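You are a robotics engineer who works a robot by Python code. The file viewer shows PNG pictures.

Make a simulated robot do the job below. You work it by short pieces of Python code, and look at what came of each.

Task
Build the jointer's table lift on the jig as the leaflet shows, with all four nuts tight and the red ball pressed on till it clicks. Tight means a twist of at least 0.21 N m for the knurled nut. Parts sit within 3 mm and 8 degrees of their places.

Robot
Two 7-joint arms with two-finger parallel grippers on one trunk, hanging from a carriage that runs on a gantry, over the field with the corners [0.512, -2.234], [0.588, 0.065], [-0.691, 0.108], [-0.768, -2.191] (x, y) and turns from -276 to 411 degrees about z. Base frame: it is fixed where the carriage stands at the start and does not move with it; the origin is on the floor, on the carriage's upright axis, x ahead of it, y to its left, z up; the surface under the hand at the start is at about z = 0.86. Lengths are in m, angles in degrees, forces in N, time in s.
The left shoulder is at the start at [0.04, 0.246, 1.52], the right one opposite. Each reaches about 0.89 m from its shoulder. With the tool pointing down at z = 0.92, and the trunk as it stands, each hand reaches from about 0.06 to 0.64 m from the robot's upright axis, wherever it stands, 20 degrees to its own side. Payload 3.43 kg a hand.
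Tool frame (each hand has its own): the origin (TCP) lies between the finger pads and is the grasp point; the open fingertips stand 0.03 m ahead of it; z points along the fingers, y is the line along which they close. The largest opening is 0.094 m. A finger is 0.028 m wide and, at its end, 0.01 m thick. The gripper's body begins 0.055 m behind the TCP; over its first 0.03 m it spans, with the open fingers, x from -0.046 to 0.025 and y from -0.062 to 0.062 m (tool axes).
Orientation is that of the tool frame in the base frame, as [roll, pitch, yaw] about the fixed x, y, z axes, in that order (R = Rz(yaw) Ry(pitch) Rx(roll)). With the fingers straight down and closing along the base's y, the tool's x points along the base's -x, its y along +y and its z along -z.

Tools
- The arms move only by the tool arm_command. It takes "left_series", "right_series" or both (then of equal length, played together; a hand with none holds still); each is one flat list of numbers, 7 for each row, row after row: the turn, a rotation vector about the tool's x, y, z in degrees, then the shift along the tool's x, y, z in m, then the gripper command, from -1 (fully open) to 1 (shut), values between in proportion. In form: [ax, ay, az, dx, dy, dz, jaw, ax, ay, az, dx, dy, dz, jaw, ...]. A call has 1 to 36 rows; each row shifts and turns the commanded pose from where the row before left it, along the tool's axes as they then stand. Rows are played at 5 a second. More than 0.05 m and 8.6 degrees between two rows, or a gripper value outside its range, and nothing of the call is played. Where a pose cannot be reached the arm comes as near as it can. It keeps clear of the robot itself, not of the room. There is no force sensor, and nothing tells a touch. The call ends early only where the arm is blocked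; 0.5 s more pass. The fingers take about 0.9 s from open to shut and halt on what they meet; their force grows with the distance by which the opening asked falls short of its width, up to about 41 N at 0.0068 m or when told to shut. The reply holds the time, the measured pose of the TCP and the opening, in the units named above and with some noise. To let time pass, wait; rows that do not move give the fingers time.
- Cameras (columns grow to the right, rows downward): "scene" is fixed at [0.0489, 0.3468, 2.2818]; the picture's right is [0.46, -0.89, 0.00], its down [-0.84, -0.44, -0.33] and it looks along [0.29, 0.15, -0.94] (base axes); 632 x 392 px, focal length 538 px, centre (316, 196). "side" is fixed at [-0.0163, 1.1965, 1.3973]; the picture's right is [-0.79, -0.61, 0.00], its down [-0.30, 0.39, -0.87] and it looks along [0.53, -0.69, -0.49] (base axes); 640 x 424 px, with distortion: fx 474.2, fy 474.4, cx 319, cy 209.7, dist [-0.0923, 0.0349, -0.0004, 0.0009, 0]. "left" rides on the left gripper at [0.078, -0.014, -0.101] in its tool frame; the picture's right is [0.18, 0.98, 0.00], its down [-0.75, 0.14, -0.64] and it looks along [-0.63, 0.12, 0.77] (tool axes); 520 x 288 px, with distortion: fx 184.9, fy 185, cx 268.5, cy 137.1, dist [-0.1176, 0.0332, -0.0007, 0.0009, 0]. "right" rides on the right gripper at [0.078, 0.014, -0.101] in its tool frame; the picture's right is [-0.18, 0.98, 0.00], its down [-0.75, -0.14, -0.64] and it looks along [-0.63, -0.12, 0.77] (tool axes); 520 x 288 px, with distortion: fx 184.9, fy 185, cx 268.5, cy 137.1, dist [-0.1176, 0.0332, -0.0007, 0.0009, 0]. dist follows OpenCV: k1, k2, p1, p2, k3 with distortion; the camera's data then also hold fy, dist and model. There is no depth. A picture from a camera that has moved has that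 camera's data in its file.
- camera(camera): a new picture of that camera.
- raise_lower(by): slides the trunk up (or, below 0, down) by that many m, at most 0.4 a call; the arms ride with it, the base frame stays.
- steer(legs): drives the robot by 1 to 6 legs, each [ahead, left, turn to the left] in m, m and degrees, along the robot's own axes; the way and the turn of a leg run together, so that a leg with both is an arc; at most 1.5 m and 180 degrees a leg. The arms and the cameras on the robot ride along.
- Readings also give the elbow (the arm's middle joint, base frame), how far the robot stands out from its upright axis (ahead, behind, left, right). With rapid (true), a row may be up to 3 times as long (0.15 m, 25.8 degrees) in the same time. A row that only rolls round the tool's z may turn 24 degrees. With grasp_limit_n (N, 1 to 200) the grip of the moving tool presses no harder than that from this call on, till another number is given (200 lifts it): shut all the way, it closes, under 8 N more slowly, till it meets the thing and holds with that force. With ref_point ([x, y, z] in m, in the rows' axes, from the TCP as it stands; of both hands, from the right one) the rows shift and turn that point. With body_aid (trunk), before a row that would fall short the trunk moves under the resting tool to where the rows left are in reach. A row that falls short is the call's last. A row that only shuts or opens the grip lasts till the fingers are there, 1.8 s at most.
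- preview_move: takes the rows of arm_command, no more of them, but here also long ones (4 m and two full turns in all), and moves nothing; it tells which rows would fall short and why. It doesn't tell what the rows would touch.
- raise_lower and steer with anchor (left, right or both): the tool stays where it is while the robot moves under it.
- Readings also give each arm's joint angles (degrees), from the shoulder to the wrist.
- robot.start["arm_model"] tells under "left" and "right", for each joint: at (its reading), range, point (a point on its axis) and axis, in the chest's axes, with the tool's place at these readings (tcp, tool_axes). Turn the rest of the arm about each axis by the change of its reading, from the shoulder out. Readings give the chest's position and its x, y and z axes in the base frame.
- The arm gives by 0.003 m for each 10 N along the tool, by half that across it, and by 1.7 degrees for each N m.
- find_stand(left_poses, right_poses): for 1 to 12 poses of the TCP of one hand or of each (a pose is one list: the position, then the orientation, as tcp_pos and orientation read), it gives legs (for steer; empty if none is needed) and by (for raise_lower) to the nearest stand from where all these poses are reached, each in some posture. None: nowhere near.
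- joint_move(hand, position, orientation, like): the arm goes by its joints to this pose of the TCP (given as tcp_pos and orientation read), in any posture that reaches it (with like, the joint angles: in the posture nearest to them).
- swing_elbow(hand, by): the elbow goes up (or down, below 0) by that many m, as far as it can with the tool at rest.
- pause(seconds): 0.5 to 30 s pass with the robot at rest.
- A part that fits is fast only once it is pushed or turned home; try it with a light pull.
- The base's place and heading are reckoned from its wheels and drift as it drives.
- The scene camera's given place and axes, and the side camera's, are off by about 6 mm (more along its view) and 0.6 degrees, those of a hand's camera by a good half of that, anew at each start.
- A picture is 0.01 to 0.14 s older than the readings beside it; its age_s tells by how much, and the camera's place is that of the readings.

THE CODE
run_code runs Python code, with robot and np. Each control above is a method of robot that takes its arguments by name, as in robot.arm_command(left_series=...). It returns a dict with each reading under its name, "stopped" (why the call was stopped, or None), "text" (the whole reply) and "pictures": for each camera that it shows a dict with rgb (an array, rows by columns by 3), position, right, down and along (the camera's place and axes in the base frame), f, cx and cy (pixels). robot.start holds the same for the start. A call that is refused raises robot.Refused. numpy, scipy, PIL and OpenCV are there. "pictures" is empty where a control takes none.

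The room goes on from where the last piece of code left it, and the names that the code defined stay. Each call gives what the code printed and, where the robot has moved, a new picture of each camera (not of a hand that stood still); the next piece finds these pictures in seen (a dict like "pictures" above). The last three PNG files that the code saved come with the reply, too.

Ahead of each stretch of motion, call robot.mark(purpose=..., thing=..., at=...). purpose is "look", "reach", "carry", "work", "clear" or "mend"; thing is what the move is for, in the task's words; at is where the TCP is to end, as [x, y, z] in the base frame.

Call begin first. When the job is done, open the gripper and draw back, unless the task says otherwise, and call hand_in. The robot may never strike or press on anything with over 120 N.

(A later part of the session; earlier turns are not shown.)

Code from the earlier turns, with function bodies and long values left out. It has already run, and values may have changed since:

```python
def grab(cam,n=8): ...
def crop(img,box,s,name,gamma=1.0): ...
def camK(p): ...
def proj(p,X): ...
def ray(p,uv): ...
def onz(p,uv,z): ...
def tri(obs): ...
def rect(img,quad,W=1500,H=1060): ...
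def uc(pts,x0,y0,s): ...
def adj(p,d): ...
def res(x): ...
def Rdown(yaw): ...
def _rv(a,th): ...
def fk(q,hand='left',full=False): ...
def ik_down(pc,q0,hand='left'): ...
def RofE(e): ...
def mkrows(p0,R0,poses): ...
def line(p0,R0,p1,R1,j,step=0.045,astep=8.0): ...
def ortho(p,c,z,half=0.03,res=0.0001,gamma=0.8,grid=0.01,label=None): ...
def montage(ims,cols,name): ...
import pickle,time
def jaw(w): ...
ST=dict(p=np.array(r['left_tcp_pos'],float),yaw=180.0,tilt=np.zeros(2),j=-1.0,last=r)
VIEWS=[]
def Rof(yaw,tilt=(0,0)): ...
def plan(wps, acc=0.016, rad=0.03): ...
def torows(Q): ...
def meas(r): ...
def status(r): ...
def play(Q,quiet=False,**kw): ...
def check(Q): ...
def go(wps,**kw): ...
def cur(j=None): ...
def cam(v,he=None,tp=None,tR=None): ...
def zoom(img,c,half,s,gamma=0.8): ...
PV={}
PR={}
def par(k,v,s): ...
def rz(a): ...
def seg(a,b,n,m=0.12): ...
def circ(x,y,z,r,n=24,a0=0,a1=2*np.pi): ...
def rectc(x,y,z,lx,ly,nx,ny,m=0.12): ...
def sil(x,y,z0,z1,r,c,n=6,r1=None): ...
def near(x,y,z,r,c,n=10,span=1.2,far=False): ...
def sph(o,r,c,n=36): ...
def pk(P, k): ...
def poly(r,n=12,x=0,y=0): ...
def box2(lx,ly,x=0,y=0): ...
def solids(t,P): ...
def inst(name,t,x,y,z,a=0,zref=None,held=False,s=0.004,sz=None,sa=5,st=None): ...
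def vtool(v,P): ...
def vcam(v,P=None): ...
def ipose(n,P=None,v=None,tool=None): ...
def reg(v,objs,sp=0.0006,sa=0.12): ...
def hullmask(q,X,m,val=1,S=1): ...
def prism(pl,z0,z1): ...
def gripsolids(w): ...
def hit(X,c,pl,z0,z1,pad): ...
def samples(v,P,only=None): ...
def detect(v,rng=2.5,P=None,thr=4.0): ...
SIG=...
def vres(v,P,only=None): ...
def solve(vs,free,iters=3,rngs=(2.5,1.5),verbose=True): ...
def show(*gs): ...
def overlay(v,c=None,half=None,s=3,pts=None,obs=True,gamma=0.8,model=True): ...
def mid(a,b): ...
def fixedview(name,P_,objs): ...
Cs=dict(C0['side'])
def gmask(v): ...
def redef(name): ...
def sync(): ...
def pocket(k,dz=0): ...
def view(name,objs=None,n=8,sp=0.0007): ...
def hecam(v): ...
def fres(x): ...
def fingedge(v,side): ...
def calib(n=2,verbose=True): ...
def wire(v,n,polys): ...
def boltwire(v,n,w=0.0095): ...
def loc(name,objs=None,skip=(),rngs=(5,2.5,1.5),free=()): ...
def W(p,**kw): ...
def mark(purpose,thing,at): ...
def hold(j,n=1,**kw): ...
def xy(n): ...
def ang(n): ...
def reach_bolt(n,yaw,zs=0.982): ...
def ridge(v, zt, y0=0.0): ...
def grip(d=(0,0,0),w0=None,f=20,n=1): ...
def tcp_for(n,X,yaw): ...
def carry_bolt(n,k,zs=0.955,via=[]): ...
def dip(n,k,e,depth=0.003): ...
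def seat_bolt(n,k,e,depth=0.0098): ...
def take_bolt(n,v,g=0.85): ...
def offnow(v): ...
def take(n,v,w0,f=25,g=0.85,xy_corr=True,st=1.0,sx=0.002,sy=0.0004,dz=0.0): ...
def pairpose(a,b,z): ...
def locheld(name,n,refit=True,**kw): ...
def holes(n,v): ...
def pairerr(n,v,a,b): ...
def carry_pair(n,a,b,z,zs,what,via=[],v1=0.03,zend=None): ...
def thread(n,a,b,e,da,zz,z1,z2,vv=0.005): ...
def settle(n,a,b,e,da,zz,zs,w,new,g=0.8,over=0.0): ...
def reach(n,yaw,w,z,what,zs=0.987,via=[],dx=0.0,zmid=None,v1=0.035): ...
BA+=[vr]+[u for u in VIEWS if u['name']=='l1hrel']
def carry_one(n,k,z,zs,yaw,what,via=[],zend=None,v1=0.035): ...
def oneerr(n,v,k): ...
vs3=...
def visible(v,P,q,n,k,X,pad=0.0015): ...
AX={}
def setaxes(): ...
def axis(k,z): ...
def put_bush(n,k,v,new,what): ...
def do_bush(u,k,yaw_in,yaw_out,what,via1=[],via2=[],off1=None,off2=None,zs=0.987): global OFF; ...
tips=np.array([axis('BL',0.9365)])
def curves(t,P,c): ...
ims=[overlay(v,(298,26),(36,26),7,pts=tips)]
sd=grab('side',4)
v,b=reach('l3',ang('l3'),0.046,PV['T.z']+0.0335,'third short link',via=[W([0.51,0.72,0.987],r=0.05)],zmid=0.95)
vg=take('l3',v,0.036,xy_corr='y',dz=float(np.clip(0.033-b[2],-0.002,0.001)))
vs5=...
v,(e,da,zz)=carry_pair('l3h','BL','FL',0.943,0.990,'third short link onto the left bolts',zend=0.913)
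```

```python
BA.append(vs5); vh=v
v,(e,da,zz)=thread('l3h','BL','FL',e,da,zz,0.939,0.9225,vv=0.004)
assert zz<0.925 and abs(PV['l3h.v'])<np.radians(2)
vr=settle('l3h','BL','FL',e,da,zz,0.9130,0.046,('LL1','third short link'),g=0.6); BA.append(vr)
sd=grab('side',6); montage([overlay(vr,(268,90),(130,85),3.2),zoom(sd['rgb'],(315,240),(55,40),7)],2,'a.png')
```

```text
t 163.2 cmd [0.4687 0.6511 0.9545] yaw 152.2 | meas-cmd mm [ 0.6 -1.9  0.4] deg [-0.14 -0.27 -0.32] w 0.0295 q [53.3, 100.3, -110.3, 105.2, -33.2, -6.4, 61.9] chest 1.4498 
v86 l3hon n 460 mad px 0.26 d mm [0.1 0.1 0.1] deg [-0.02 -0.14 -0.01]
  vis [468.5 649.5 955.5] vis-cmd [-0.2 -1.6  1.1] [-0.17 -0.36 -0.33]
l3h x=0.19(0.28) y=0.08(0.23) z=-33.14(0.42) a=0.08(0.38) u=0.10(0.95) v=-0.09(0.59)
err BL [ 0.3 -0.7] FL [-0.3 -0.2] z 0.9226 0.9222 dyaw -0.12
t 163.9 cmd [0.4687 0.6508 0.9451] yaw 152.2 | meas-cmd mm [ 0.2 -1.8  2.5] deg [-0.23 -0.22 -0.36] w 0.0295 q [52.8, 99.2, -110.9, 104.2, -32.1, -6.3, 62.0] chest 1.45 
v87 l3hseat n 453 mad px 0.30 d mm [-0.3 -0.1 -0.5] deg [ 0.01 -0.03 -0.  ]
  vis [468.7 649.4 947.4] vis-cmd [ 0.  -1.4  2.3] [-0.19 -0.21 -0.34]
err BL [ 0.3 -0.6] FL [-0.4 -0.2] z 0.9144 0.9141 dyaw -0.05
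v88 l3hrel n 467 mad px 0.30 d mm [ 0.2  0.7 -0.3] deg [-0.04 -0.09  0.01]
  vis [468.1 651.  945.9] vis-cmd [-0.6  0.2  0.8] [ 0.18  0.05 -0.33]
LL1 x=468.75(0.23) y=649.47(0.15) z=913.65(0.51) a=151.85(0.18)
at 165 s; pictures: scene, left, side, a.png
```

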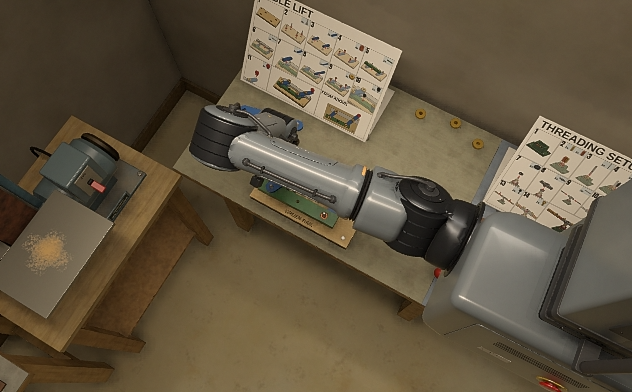

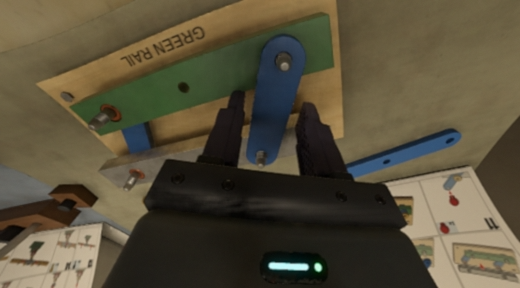

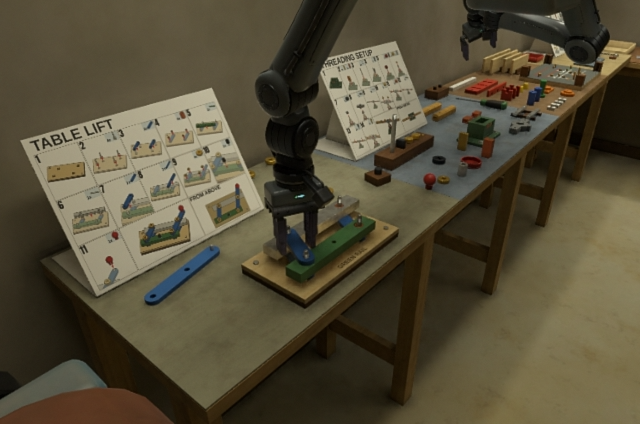

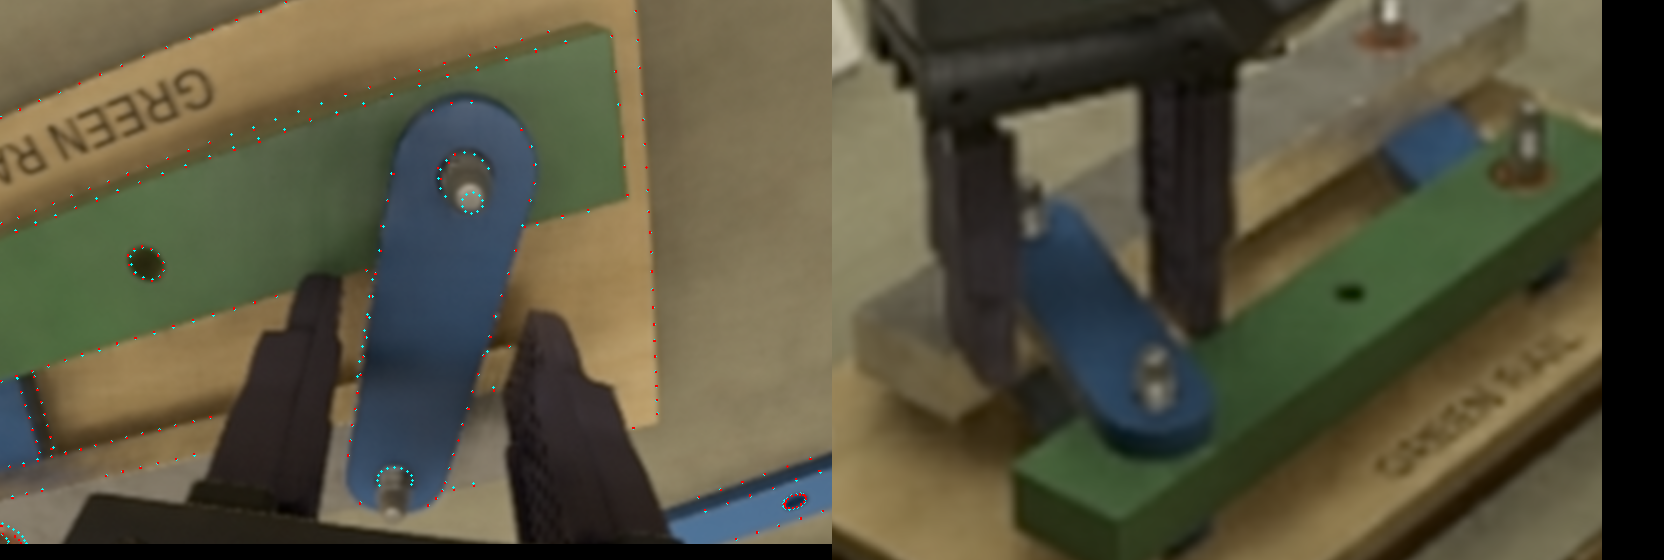

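```python
OFF=np.array([0.001,-0.0015,0.0])
v,b=reach('lv',ang('lv')+180,0.046,PV['T.z']+0.0335,'long lever',dx=-0.018,zmid=0.945,via=[W([0.55,0.73,0.987],yaw=122,r=0.05)]); BA.append(v)
vg=take('lv',v,0.036,f=35,xy_corr='y',dz=float(np.clip(0.0327-b[2],-0.002,0.001)))
assert 0.026<vg['w']<0.031
vs6=fixedview('side_6',dict(Cs,rgb=grab('side',8)['rgb']),['jig','GR','SV','LL0','LR0','LL1','FL','FR','BR','BL','UFL','UBL','UBR','UFR','ball'])
overlay(vg).save('a.png')
```

```text
t 168.2 cmd [0.6262 0.8093 0.8922] yaw 100.1 | meas-cmd mm [ 0.6 -2.4  0.9] deg [-0.2  -0.03  0.05] w 0.0457 q [50.5, 61.6, -106.8, 31.7, -41.3, 29.2, -3.5] chest 1.4484 
v89 lvpre n 230 mad px 0.40 d mm [ 0.6  0.7 -1.3] deg [ 0.17 -0.03 -0.06]
  vis [626.1 807.3 892.5] vis-cmd [-0.1 -2.   0.3] [ 0.   -0.06 -0.1 ]
lv x=623.12(0.43) y=824.90(0.33) a=-79.86(0.15)
in tool [18.4199  0.9327 33.411 ]
t 169.2 cmd [0.627  0.8095 0.8915] yaw 100.1 | meas-cmd mm [ 0.8 -1.8  0.6] deg [-0.2  -0.03  0.05] w 0.0299 q [50.5, 61.0, -107.1, 30.6, -41.3, 29.8, -3.5] chest 1.4484 
v90 lvgrip n 174 mad px 0.35 d mm [-0.7 -0.5 -1. ] deg [ 0.08 -0.01 -0.04]
before [ 18.1322  -0.177  -32.627 ] w 0.0299
lvh x=18.16(0.17) y=0.23(0.17) z=-32.77(0.40) a=-179.81(0.15) u=-0.05(0.89) v=-0.32(0.46)
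at 169 s; pictures: scene, left, side, a.png
```

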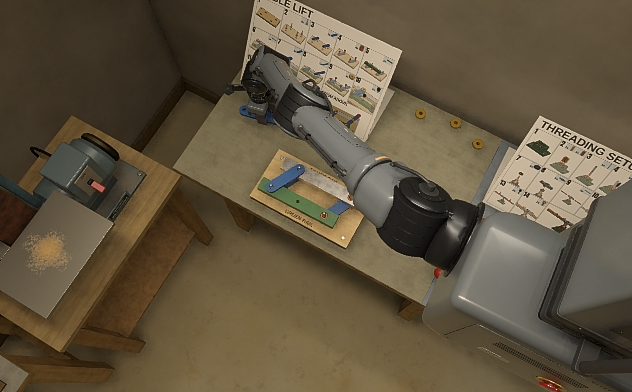

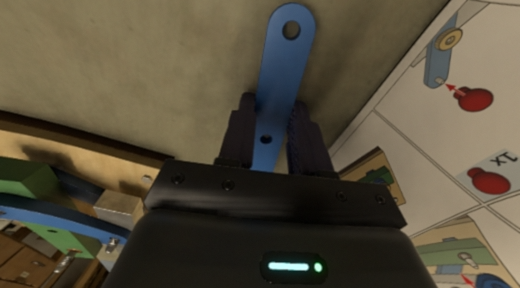

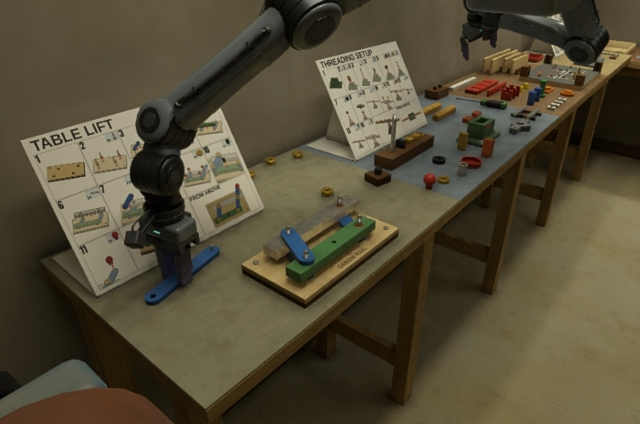

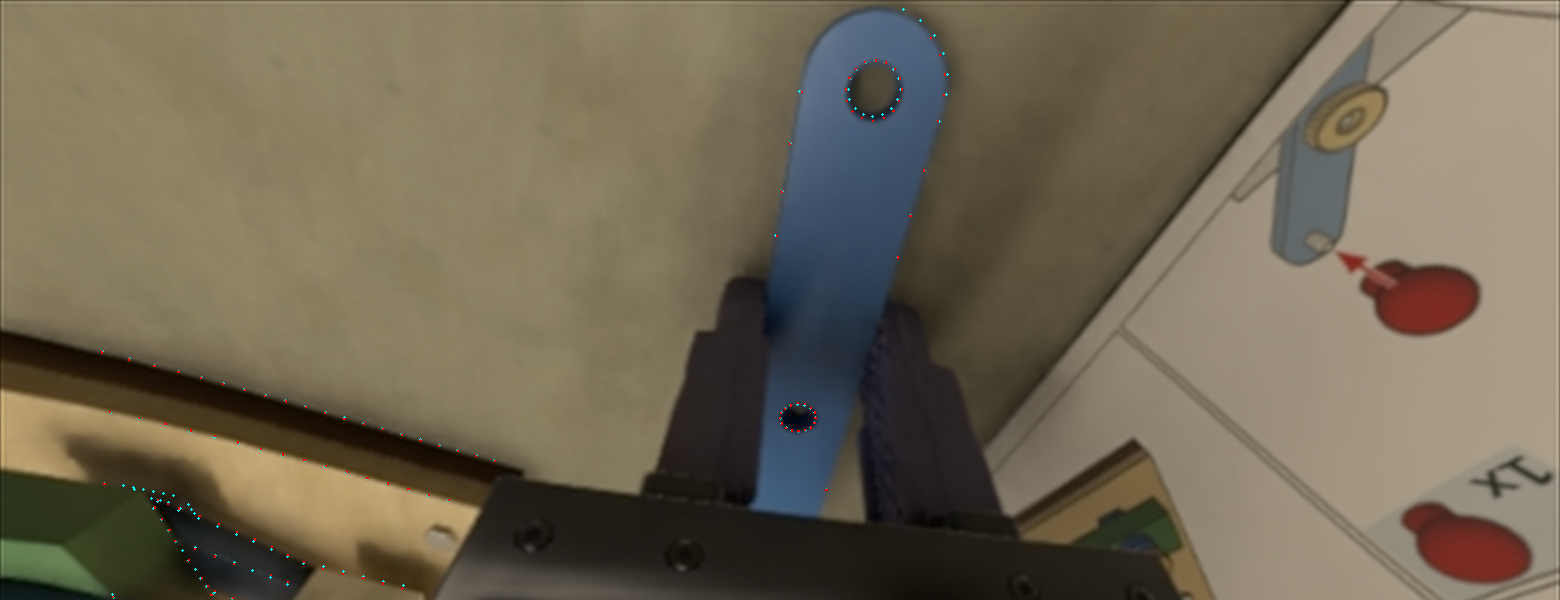

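```python
BA.append(vs6)
OFF=np.array([0.0002,-0.002,0.0008])
v,(e,da,zz)=carry_pair('lvh','FR','BR',0.943,0.992,'long lever onto the right bolts',zend=0.913)
tips=np.array([axis('FR',0.9365),axis('BR',0.9365)])
sd=grab('side',6); montage([overlay(v,(280,80),(100,75),3.8,pts=tips),zoom(sd['rgb'],(340,205),(55,40),7)],2,'a.png')
```

```text
t 172.7 cmd [0.4794 0.4823 0.975 ] yaw 151.6 | meas-cmd mm [-1.6 -1.2  1.5] deg [-0.4   0.1  -0.21] w 0.0299 q [50.6, 93.3, -104.9, 128.7, -41.6, -28.2, 83.4] chest 1.4484 
v91 lvhover n 285 mad px 0.28 d mm [1.7 0.1 1.3] deg [-0.03 -0.05  0.05]
  vis [479.9 480.6 977.1] vis-cmd [ 0.6 -1.8  2.1] [-0.39  0.09 -0.19]
lvh x=17.93(0.17) y=0.21(0.16) z=-32.87(0.39) a=-179.83(0.16) u=-0.08(0.91) v=-0.55(0.46)
err FR [-0.4 -0.2] BR [-0.7  0.3] z 0.9445 0.9438 dyaw 0.21
at 173 s; pictures: scene, left, side, a.png
```

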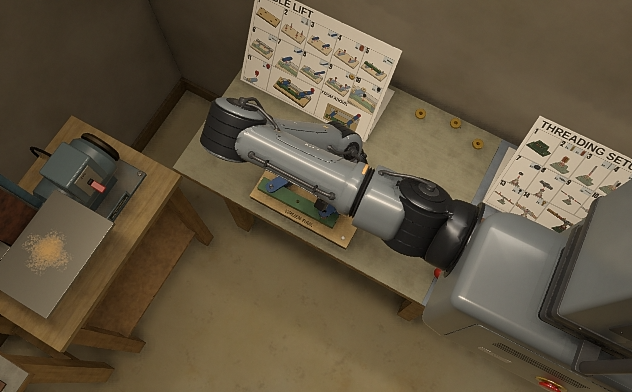

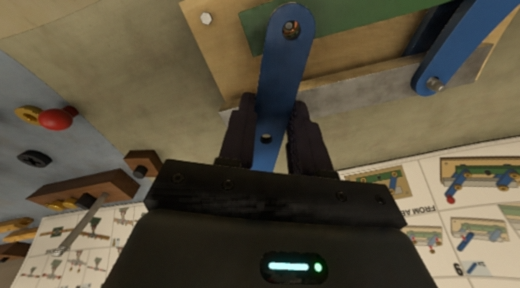

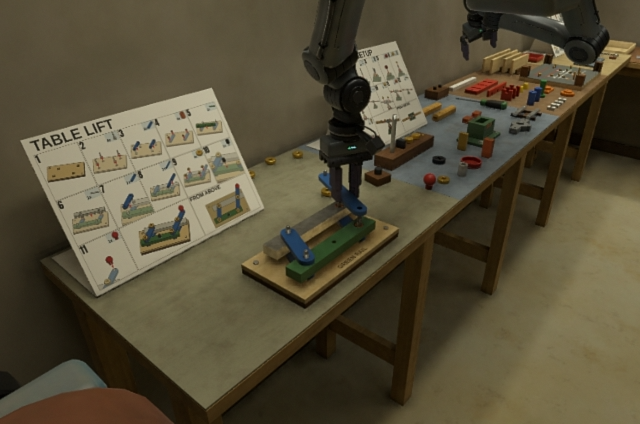

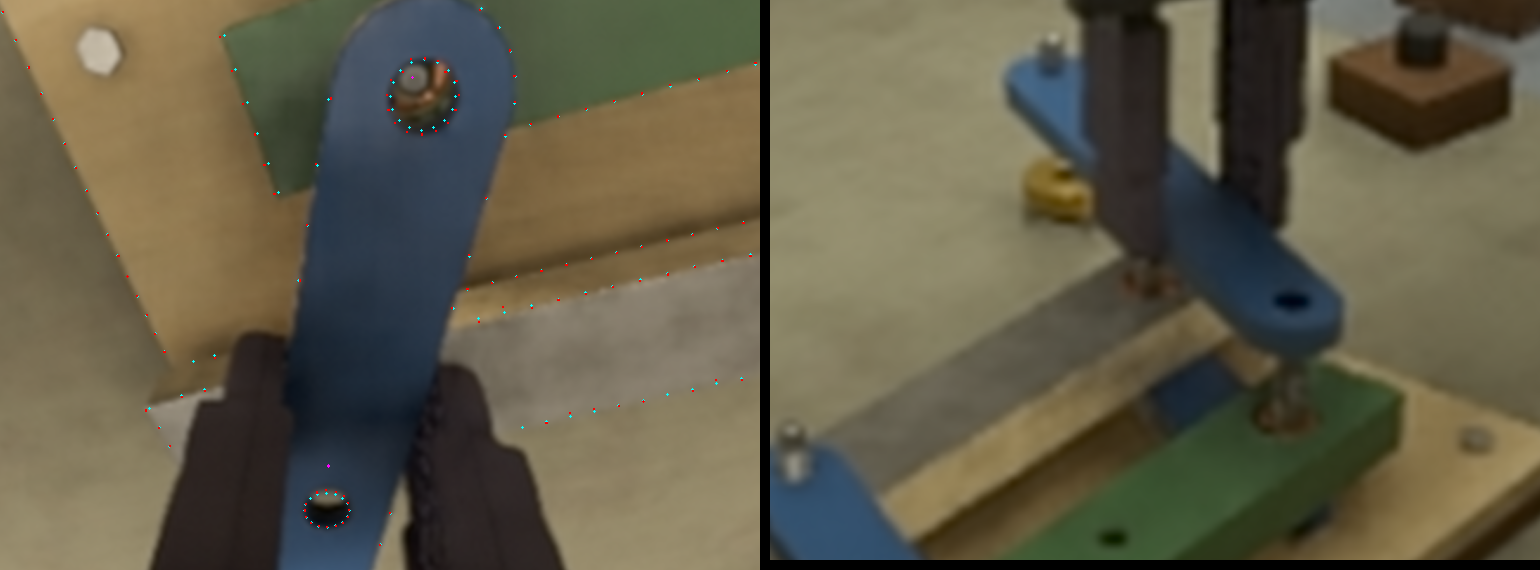

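```python
v,(e,da,zz)=thread('lvh','FR','BR',e,da,zz,0.939,0.9225,vv=0.004)
assert zz<0.925 and abs(PV['lvh.v'])<np.radians(2)
vr=settle('lvh','FR','BR',e,da,zz,0.9133,0.046,('LV','long lever'),g=0.6); BA.append(vr)
sd=grab('side',6); montage([overlay(vr,(268,90),(130,85),3.2),zoom(sd['rgb'],(335,220),(55,40),7)],2,'a.png')
```

```text
t 174.3 cmd [0.4788 0.4824 0.9533] yaw 151.8 | meas-cmd mm [ 0.5 -2.2  0.9] deg [-0.14 -0.04 -0.12] w 0.0299 q [48.5, 90.3, -106.4, 125.5, -37.5, -29.3, 82.2] chest 1.4484 
v92 lvhon n 232 mad px 0.28 d mm [ 0.1  0.7 -0.7] deg [-0.05  0.07  0.01]
  vis [478.9 480.6 953.6] vis-cmd [ 0.  -1.8  0.3] [-0.12  0.03 -0.15]
lvh x=17.87(0.24) y=0.30(0.20) z=-32.81(0.46) a=-179.72(0.27) u=-0.08(0.94) v=0.21(0.87)
err FR [0.8 0. ] BR [0.2 0.1] z 0.9206 0.921 dyaw -0.16
t 175.1 cmd [0.4791 0.4824 0.9458] yaw 151.7 | meas-cmd mm [ 1.3 -1.4  1.8] deg [-0.   -0.    0.06] w 0.0299 q [48.1, 89.5, -106.6, 124.7, -36.7, -29.3, 82.0] chest 1.4485 
v93 lvhseat n 228 mad px 0.25 d mm [ 0.1 -0.1 -0.3] deg [-0.17  0.   -0.03]
  vis [479.6 481.2 948.2] vis-cmd [ 0.4 -1.3  2.5] [-0.13  0.03  0.03]
err FR [ 0.2 -0.5] BR [-0.5 -0.6] z 0.9152 0.9156 dyaw -0.26
v94 lvhrel n 231 mad px 0.26 d mm [ 0.  -1.  -1.1] deg [-0.18  0.08 -0.03]
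  vis [479.7 481.  946. ] vis-cmd [ 0.6 -1.5  0.2] [-0.14  0.05  0.04]
LV x=463.89(0.22) y=489.48(0.20) z=913.29(0.72) a=-27.81(0.16)
at 176 s; pictures: scene, left, side, a.png
```

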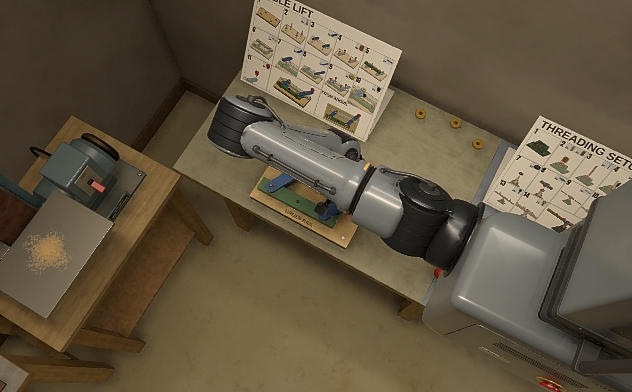

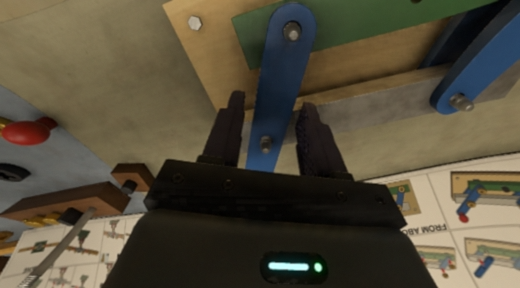

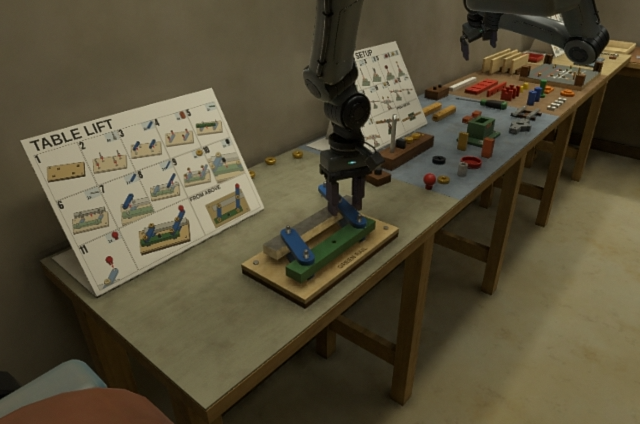

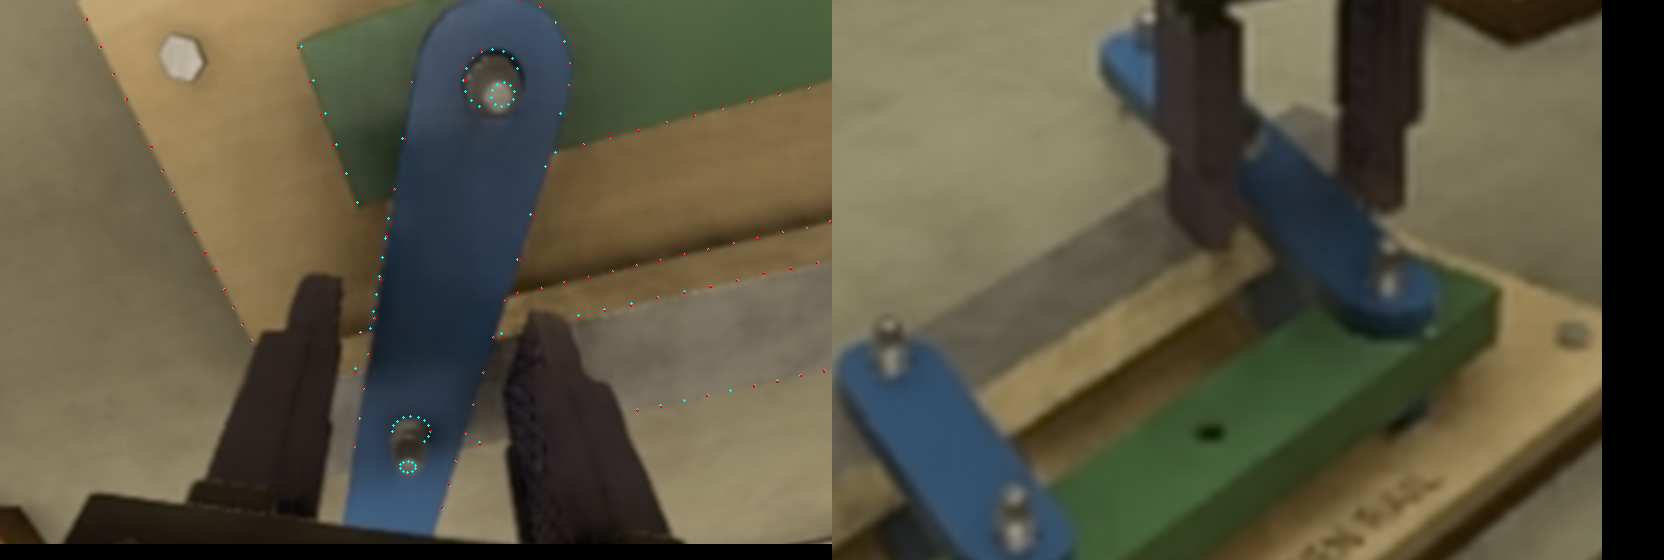

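```python
def V(name,i=0): return [u for u in VIEWS if u['name']==name][i]
ims=[zoom(V('svgrip')['rgb'],(432,55),(36,30),6),zoom(V('grgrip')['rgb'],(190,65),(36,30),6),zoom(V('b2pre')['rgb'],(174,58),(36,30),6),zoom(V('b1pre')['rgb'],(143,144),(24,20),9),
 zoom(V('b2pre')['rgb'],(50,163),(24,20),9),zoom(vs3['rgb'],(327,191),(12,10),18),zoom(V('l1hrel')['rgb'],(470,135),(48,40),4.5),zoom(V('u2hrel')['rgb'],(55,70),(48,40),4.5)]
montage(ims,4,'a.png')
ims=[zoom(V('svhon')['rgb'],(460,100),(60,90),4.5),zoom(V('b1hover')['rgb'],(440,175),(80,60),6.7)]
montage(ims,2,'b.png')
```

```text
at 176 s; pictures: a.png
```

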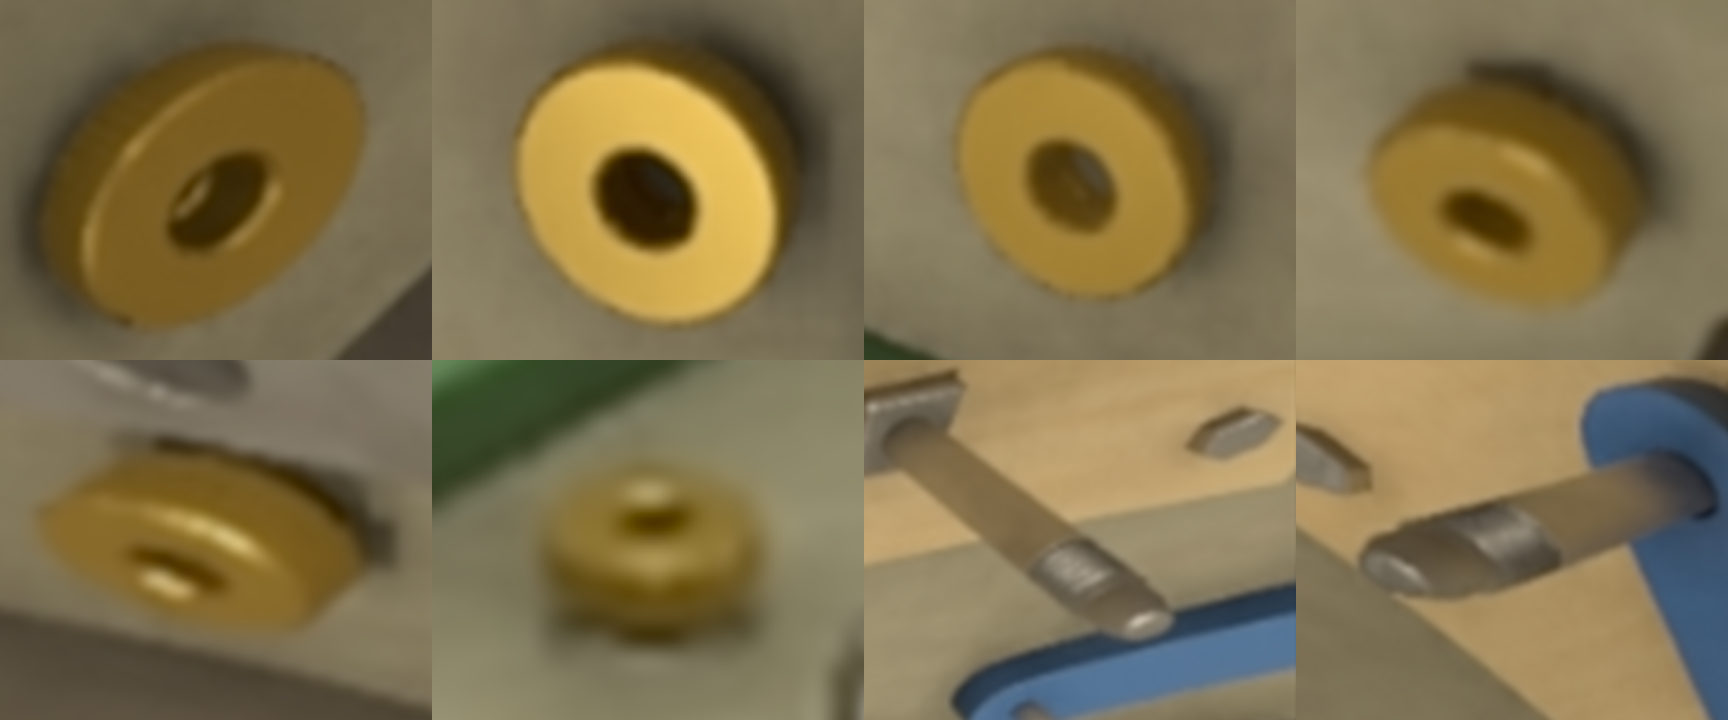

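```python
par('N.rt',0.0143,0.0005)
_curves2=curves
def curves(t,P,c):
    o=_curves2(t,P,c)
    if t=='nut':
        o={'hole':circ(0,0,P['N.h']-0.0003,P['N.ri'],16),'top':near(0,0,P['N.h'],P['N.rt'],c,12,1.1),'far':near(0,0,P['N.h']-0.0006,P['N.r'],c,16,1.55,True),'sil':sil(0,0,0.005,P['N.h']-0.001,P['N.r'],c,3)}
    return o
SIG['nut','far']=0.3;SIG['nut','sil']=0.35;SIG['nut','hole']=0.4
for k in('GR','SV'): PR[k+'.z']=(0.8938,0.0005); PR[k+'.x']=(PV[k+'.x'],0.002); PR[k+'.y']=(PV[k+'.y'],0.002)
for k in('LL1','LV'): PR[k+'.z']=(0.9137,0.0007)
PR['FR.z']=(-0.0093,0.0002)
BA2=[u for u in BA if u['name'] not in('b1grip','b2hrel','b3pre','b4pre','l2hover','u2pre','u1pre','lvpre','l3pre')]
BA_all=BA; BA=BA2
t0=time.time(); calib(1,verbose=False); print(time.time()-t0); show('he','T','jig','N','K','S','GR','SV','LL1','LV','n1','n2','n3','n4','pin','ball')
print(holes('LL1',None),holes('LV',None),AX)
ims=[overlay(V('svgrip'),(432,55),(36,30),6),overlay(V('grpre'),(190,65),(36,30),6),overlay(V('b2pre'),(174,58),(36,30),6),overlay(V('grhover'),'n1',(36,30),6)]
montage(ims,4,'a.png')
```

```text
finger [ 0.0123  0.0002  0.0149 -0.0009 -0.002 ]
23.28326153755188
he x=1.79(0.22) y=-3.09(0.12) z=-0.44(0.09) u=0.04(0.02) v=0.10(0.03) a=0.08(0.04) f=1.27(0.62)
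T z=858.51(0.17)
jig x=465.56(0.16) y=569.00(0.16) z=20.97(0.07) a=-1.85(0.04)
N h=13.89(0.09) r=15.21(0.04) ri=5.27(0.05) rt=15.09(0.08)
K h=14.86(0.09) r=9.67(0.05)
S r=15.42(0.05)
GR x=427.14(0.17) y=590.74(0.20) z=894.21(0.19) a=88.76(0.06)
SV x=505.48(0.20) y=548.82(0.28) z=894.17(0.22) a=88.22(0.09)
LL1 x=468.34(0.23) y=649.57(0.20) z=914.14(0.23) a=151.77(0.16)
LV x=463.98(0.33) y=489.61(0.24) z=913.75(0.46) a=-28.24(0.20)
n1 x=841.27(0.33) y=407.73(0.33)
n2 x=860.01(0.38) y=305.38(0.37)
n3 x=828.82(0.41) y=223.61(0.39)
n4 x=617.11(0.24) y=360.22(0.22)
pin x=559.53(0.31) y=217.48(0.27) z=880.37(0.20)
ball x=433.05(0.34) y=174.63(0.31) z=884.09(0.24)
(array([0.5077, 0.6284, 0.9141]), array([0.4289, 0.6707, 0.9141])) (array([0.4246, 0.5108, 0.9137]), array([0.5034, 0.4685, 0.9137])) {'BL': array([0.5083, 0.6277]), 'FL': array([0.4288, 0.6703]), 'BR': array([0.5027, 0.4678]), 'FR': array([0.4243, 0.5098])}
at 176 s; pictures: a.png
```

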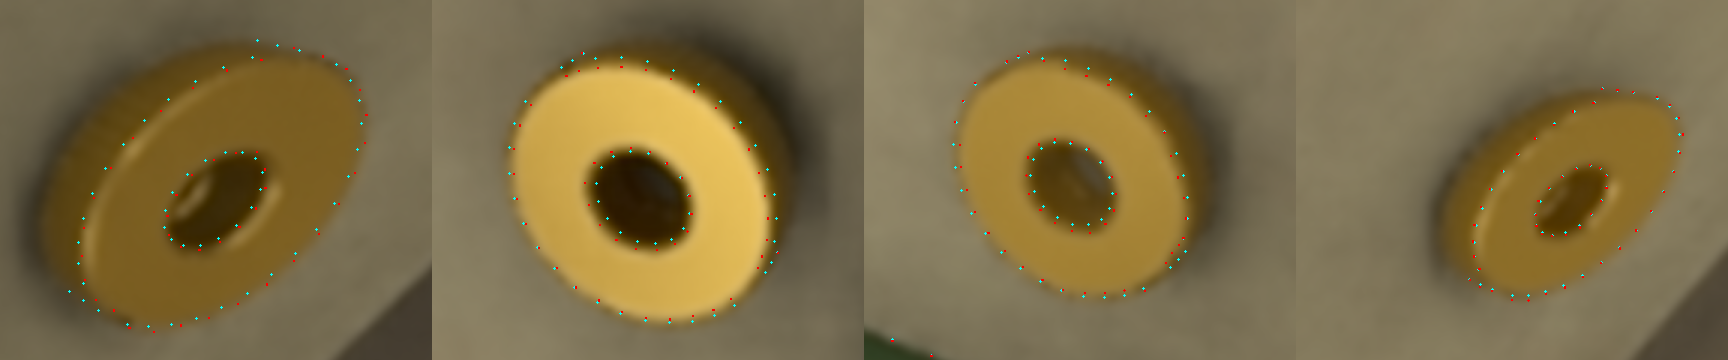

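```python
for ln,(a,b) in (('LL1',('BL','FL')),('LV',('FR','BR'))):
    for k,h in zip((a,b),holes(ln,None)): AX[k]=(xy('U'+k)+pocket(k)[:2]+h[:2])/3
print(AX)
OFF=np.array([0.0005,-0.002,0.0005])
v,b=reach('n4',195,0.046,PV['T.z']+0.0348,'first nut',zmid=0.975); BA.append(v); vp=v
vg=take('n4',v,0.036,f=20,st=1e-5,g=0.75)
montage([overlay(u,(272,105),(42,34),9) for u in (vp,vg)],2,'a.png')
```

```text
{'BL': array([0.5078, 0.6279]), 'FL': array([0.4286, 0.6706]), 'BR': array([0.5026, 0.4681]), 'FR': array([0.4241, 0.5104])}
t 178.9 cmd [0.6166 0.3622 0.8928] yaw 195.0 | meas-cmd mm [-1.3 -1.7  0.4] deg [ 0.   0.  -0.1] w 0.0458 q [54.6, 56.3, -103.2, 105.7, -51.4, -29.2, 146.3] chest 1.4504 
v95 n4pre n 148 mad px 0.46 d mm [ 1.2  0.1 -0.7] deg [-0.04 -0.07 -0.03]
  vis [615.7 361.  892.4] vis-cmd [-0.9 -1.2 -0.4] [-0.08  0.   -0.13]
n4 x=616.89(0.23) y=359.89(0.22)
in tool [-0.941  -1.1456 33.9197]
t 180.3 cmd [0.6175 0.3615 0.8928] yaw 195.0 | meas-cmd mm [-0.3 -0.7 -2.2] deg [ 0.   0.  -0.1] w 0.0291 q [55.6, 55.6, -104.5, 105.2, -51.0, -28.7, 146.7] chest 1.4508 
v96 n4grip n 95 mad px 0.37 d mm [ 0.3 -0.5 -0.8] deg [-0.04 -0.03 -0.03]
before [  0.6554   0.0465 -33.0625] w 0.0291
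n4h x=-0.19(0.35) y=-0.29(0.22) z=-32.90(0.47)
at 180 s; pictures: scene, left, side, a.png
```

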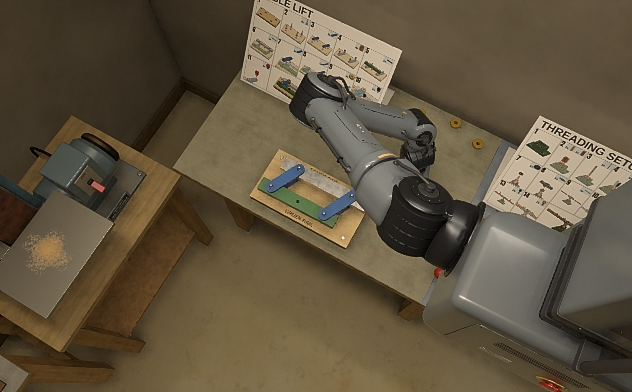

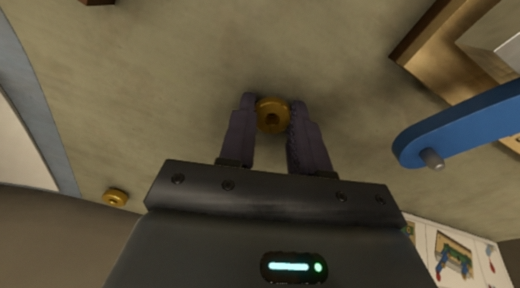

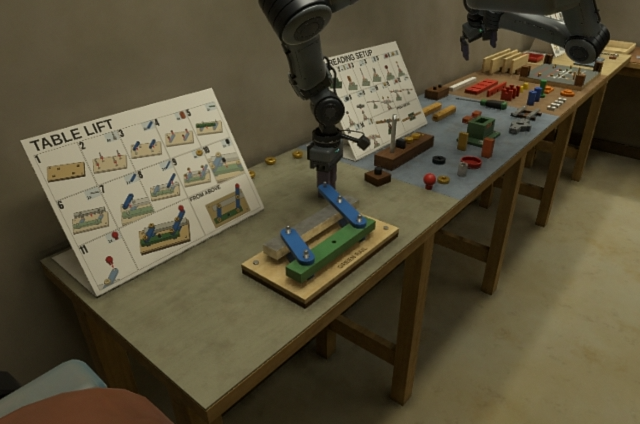

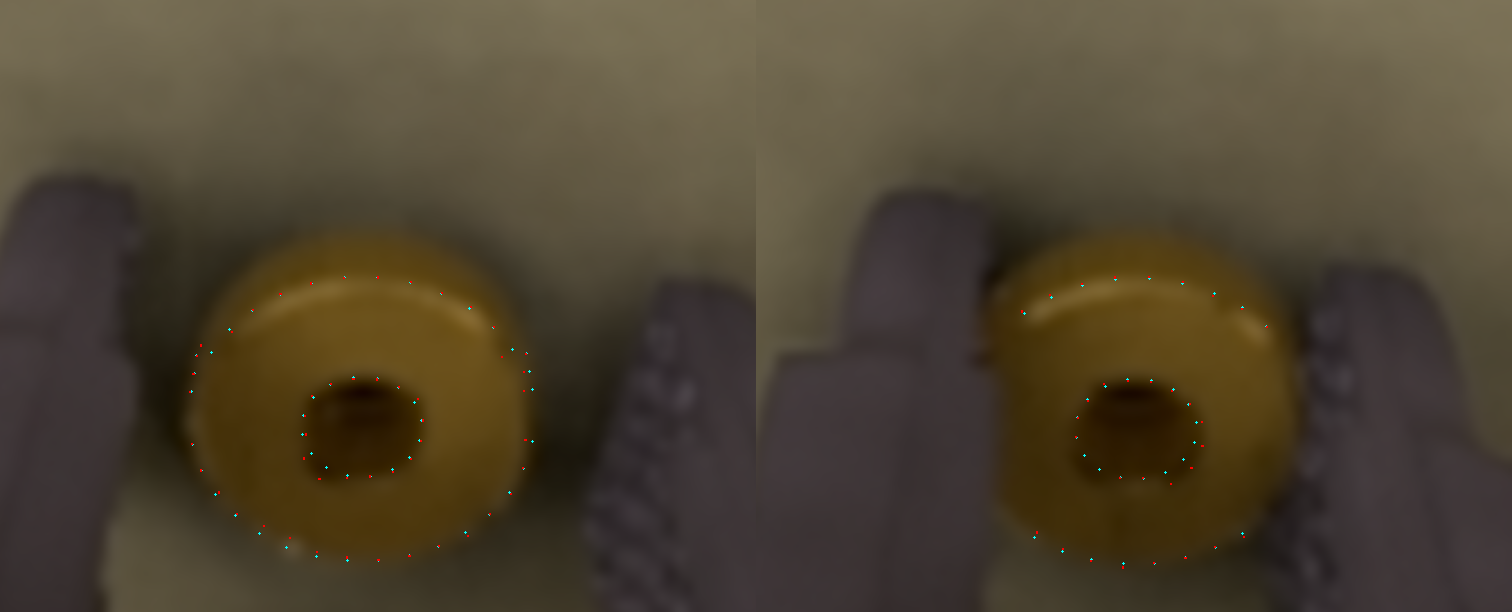

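```python
OFF=np.array([0.0,-0.0015,0.0005])
v,(e,zz)=carry_one('n4h','BR',0.941,0.988,222,'first nut onto the back right bolt',zend=0.927)
print(ST['last']['text'].split('left joints allow')[1][:60])
sd=grab('side',4); montage([overlay(v,(272,95),(110,70),3.8,pts=[axis('BR',0.9365)]),zoom(sd['rgb'],(340,195),(36,30),9)],2,'a.png')
```

```text
t 182.9 cmd [0.5027 0.4693 0.9734] yaw 222.0 | meas-cmd mm [-0.4 -0.4 -0. ] deg [-0.14  0.01 -0.1 ] w 0.029 q [51.2, 88.8, -102.8, 127.0, -45.2, -28.7, 158.1] chest 1.4508 
v97 n4hover n 351 mad px 0.24 d mm [ 0.5 -1.1 -0.4] deg [0.01 0.01 0.  ]
  vis [502.  468.1 973.3] vis-cmd [-0.6 -1.2 -0.1] [-0.16  0.08 -0.12]
err BR [ 0.7 -0.2] z 0.9404
 a turn about the tool's z of: [330.0, -10.0]
trunk travel l
at 183 s; pictures: scene, left, side, a.png
```

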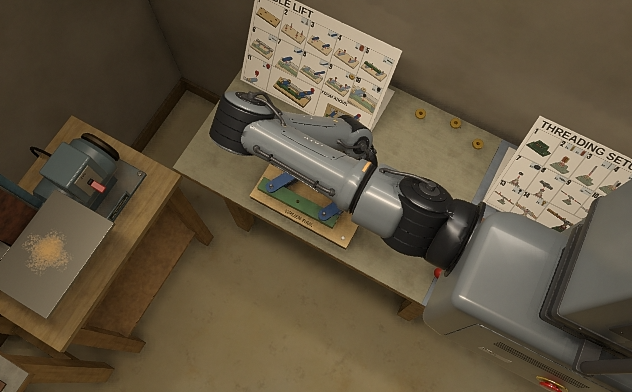

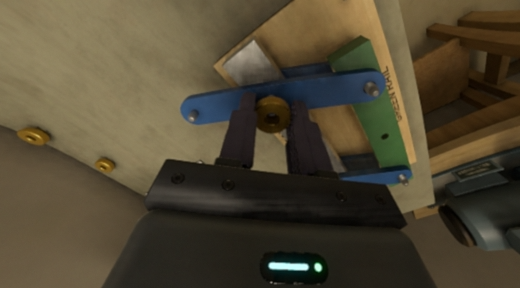

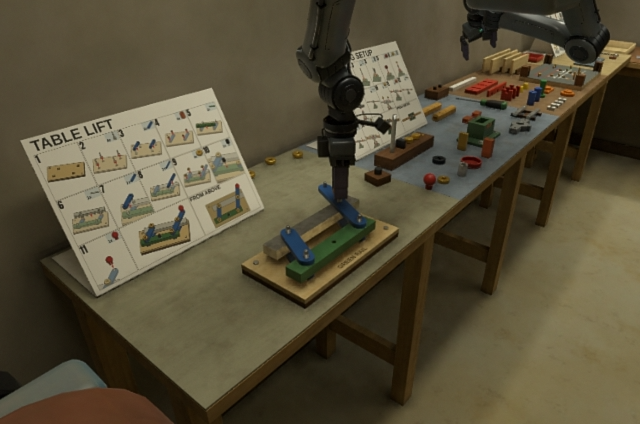

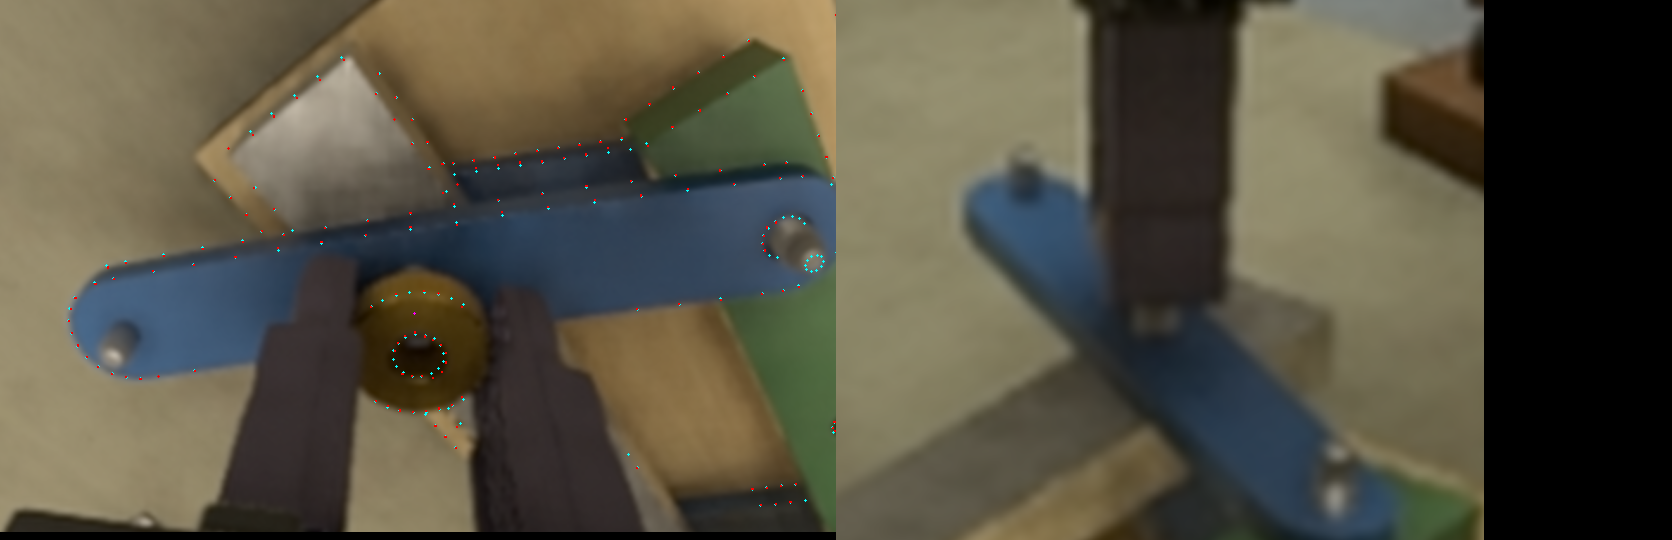

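```python
go([dict(d=[e[0],e[1],0.937-zz],v=0.003,r=0.001),dict(d=[0,0,-0.0115],v=0.004)])
v=locheld('n4on','n4h',refit=False); e,zz=oneerr('n4h',v,'BR'); v['occ']=[]; 
def nutfit(v,n):
    u=dict(v); u['objs']=[n]; u['skip']={(n,'hole')}; old={k:PV[k] for k in PV if k.startswith(n+'.')}
    solve([u],[n],iters=2,rngs=(3,1.5),verbose=False); show(n); im=overlay(u,(272,105),(42,34),8); PV.update(old); return im
sd=grab('side',4); montage([nutfit(v,'n4h'),zoom(sd['rgb'],(340,195),(36,30),9)],2,'a.png')
```

```text
t 184.3 cmd [0.5033 0.469  0.9585] yaw 222.0 | meas-cmd mm [-0.4 -0.7  3.4] deg [-0.06  0.22 -0.  ] w 0.029 q [50.2, 86.9, -103.3, 125.1, -43.6, -29.0, 157.7] chest 1.4509 
v98 n4on n 325 mad px 0.23 d mm [ 0.1 -1.1 -0.5] deg [-0.01 -0.01 -0.01]
  vis [502.7 467.6 961.8] vis-cmd [-0.6 -1.4  3.3] [-0.11  0.22 -0.05]
err BR [0.1 0.2] z 0.9289
n4h x=-1.29(0.41) y=-0.21(0.31) z=-32.89(0.47)
at 184 s; pictures: scene, left, side, a.png
```

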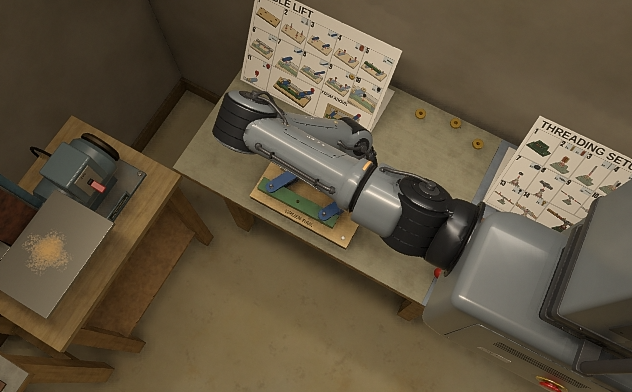

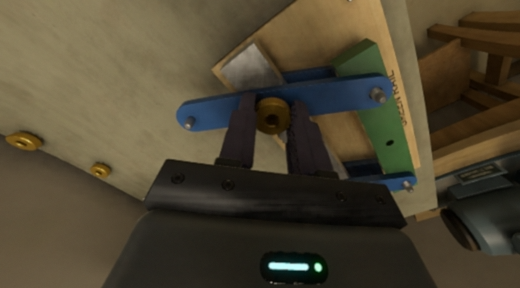

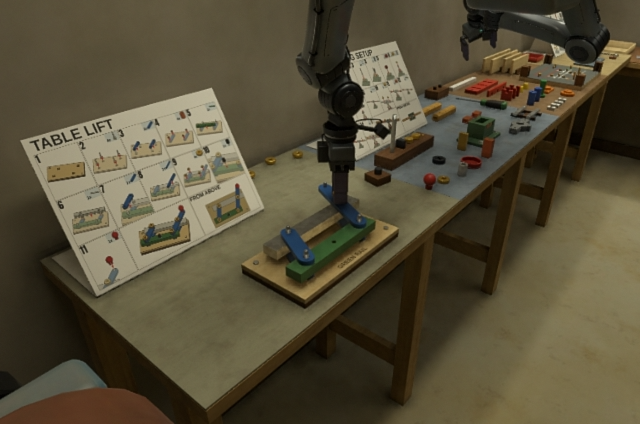

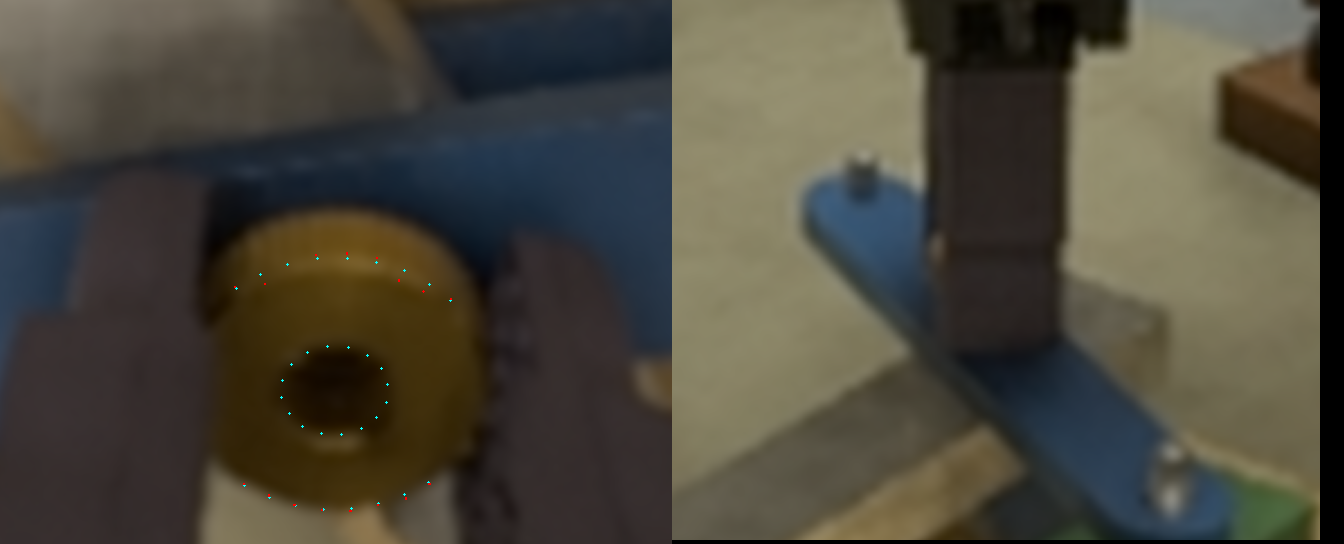

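```python
def roll(dyaw,dz=0.0,j=None,step=23.5,d=(0,0),j0=None):
    # eased pure-roll rows
    n=int(np.ceil(abs(dyaw)/step))+1; w=np.ones(n); 
    if n>=3: w[0]=w[-1]=0.5
    f=np.cumsum(w)/w.sum(); Q=np.tile(cur(j),(n,1)); Q[:,3]+=f*dyaw; Q[:,2]+=f*dz; Q[:,0]+=f*d[0]; Q[:,1]+=f*d[1]; return Q
Q=roll(-320,-0.0003); print(len(Q),check(Q))
mark('work','first nut',[*AX['BR'],0.956])
von=v
if 'short' not in check(Q):
    play(Q)
    v=locheld('n4t1','n4h',refit=False); e,zz=oneerr('n4h',v,'BR')
    montage([zoom(u['rgb'],(272,112),(30,26),9) for u in (V('n4hover'),von,v)],3,'a.png'); overlay(v).save('b.png')
```

```text
15 every row is in reach
t 187.7 cmd [0.5033 0.469  0.9582] yaw -98.0 | meas-cmd mm [-1.5  0.4  0.9] deg [ 0.31  0.06 -0.3 ] w 0.0286 q [50.5, 86.6, -104.2, 125.0, -43.1, -29.8, -162.6] chest 1.4513 
v99 n4t1 n 135 mad px 0.96 d mm [ 1.6 -0.9  0.6] deg [-0.06 -0.09  0.18]
  vis [503.5 468.6 960.4] vis-cmd [ 0.1 -0.4  2.2] [ 0.22 -0.04 -0.2 ]
err BR [-0.6 -0.8] z 0.9275
at 188 s; pictures: scene, left, side, a.png, b.png
```

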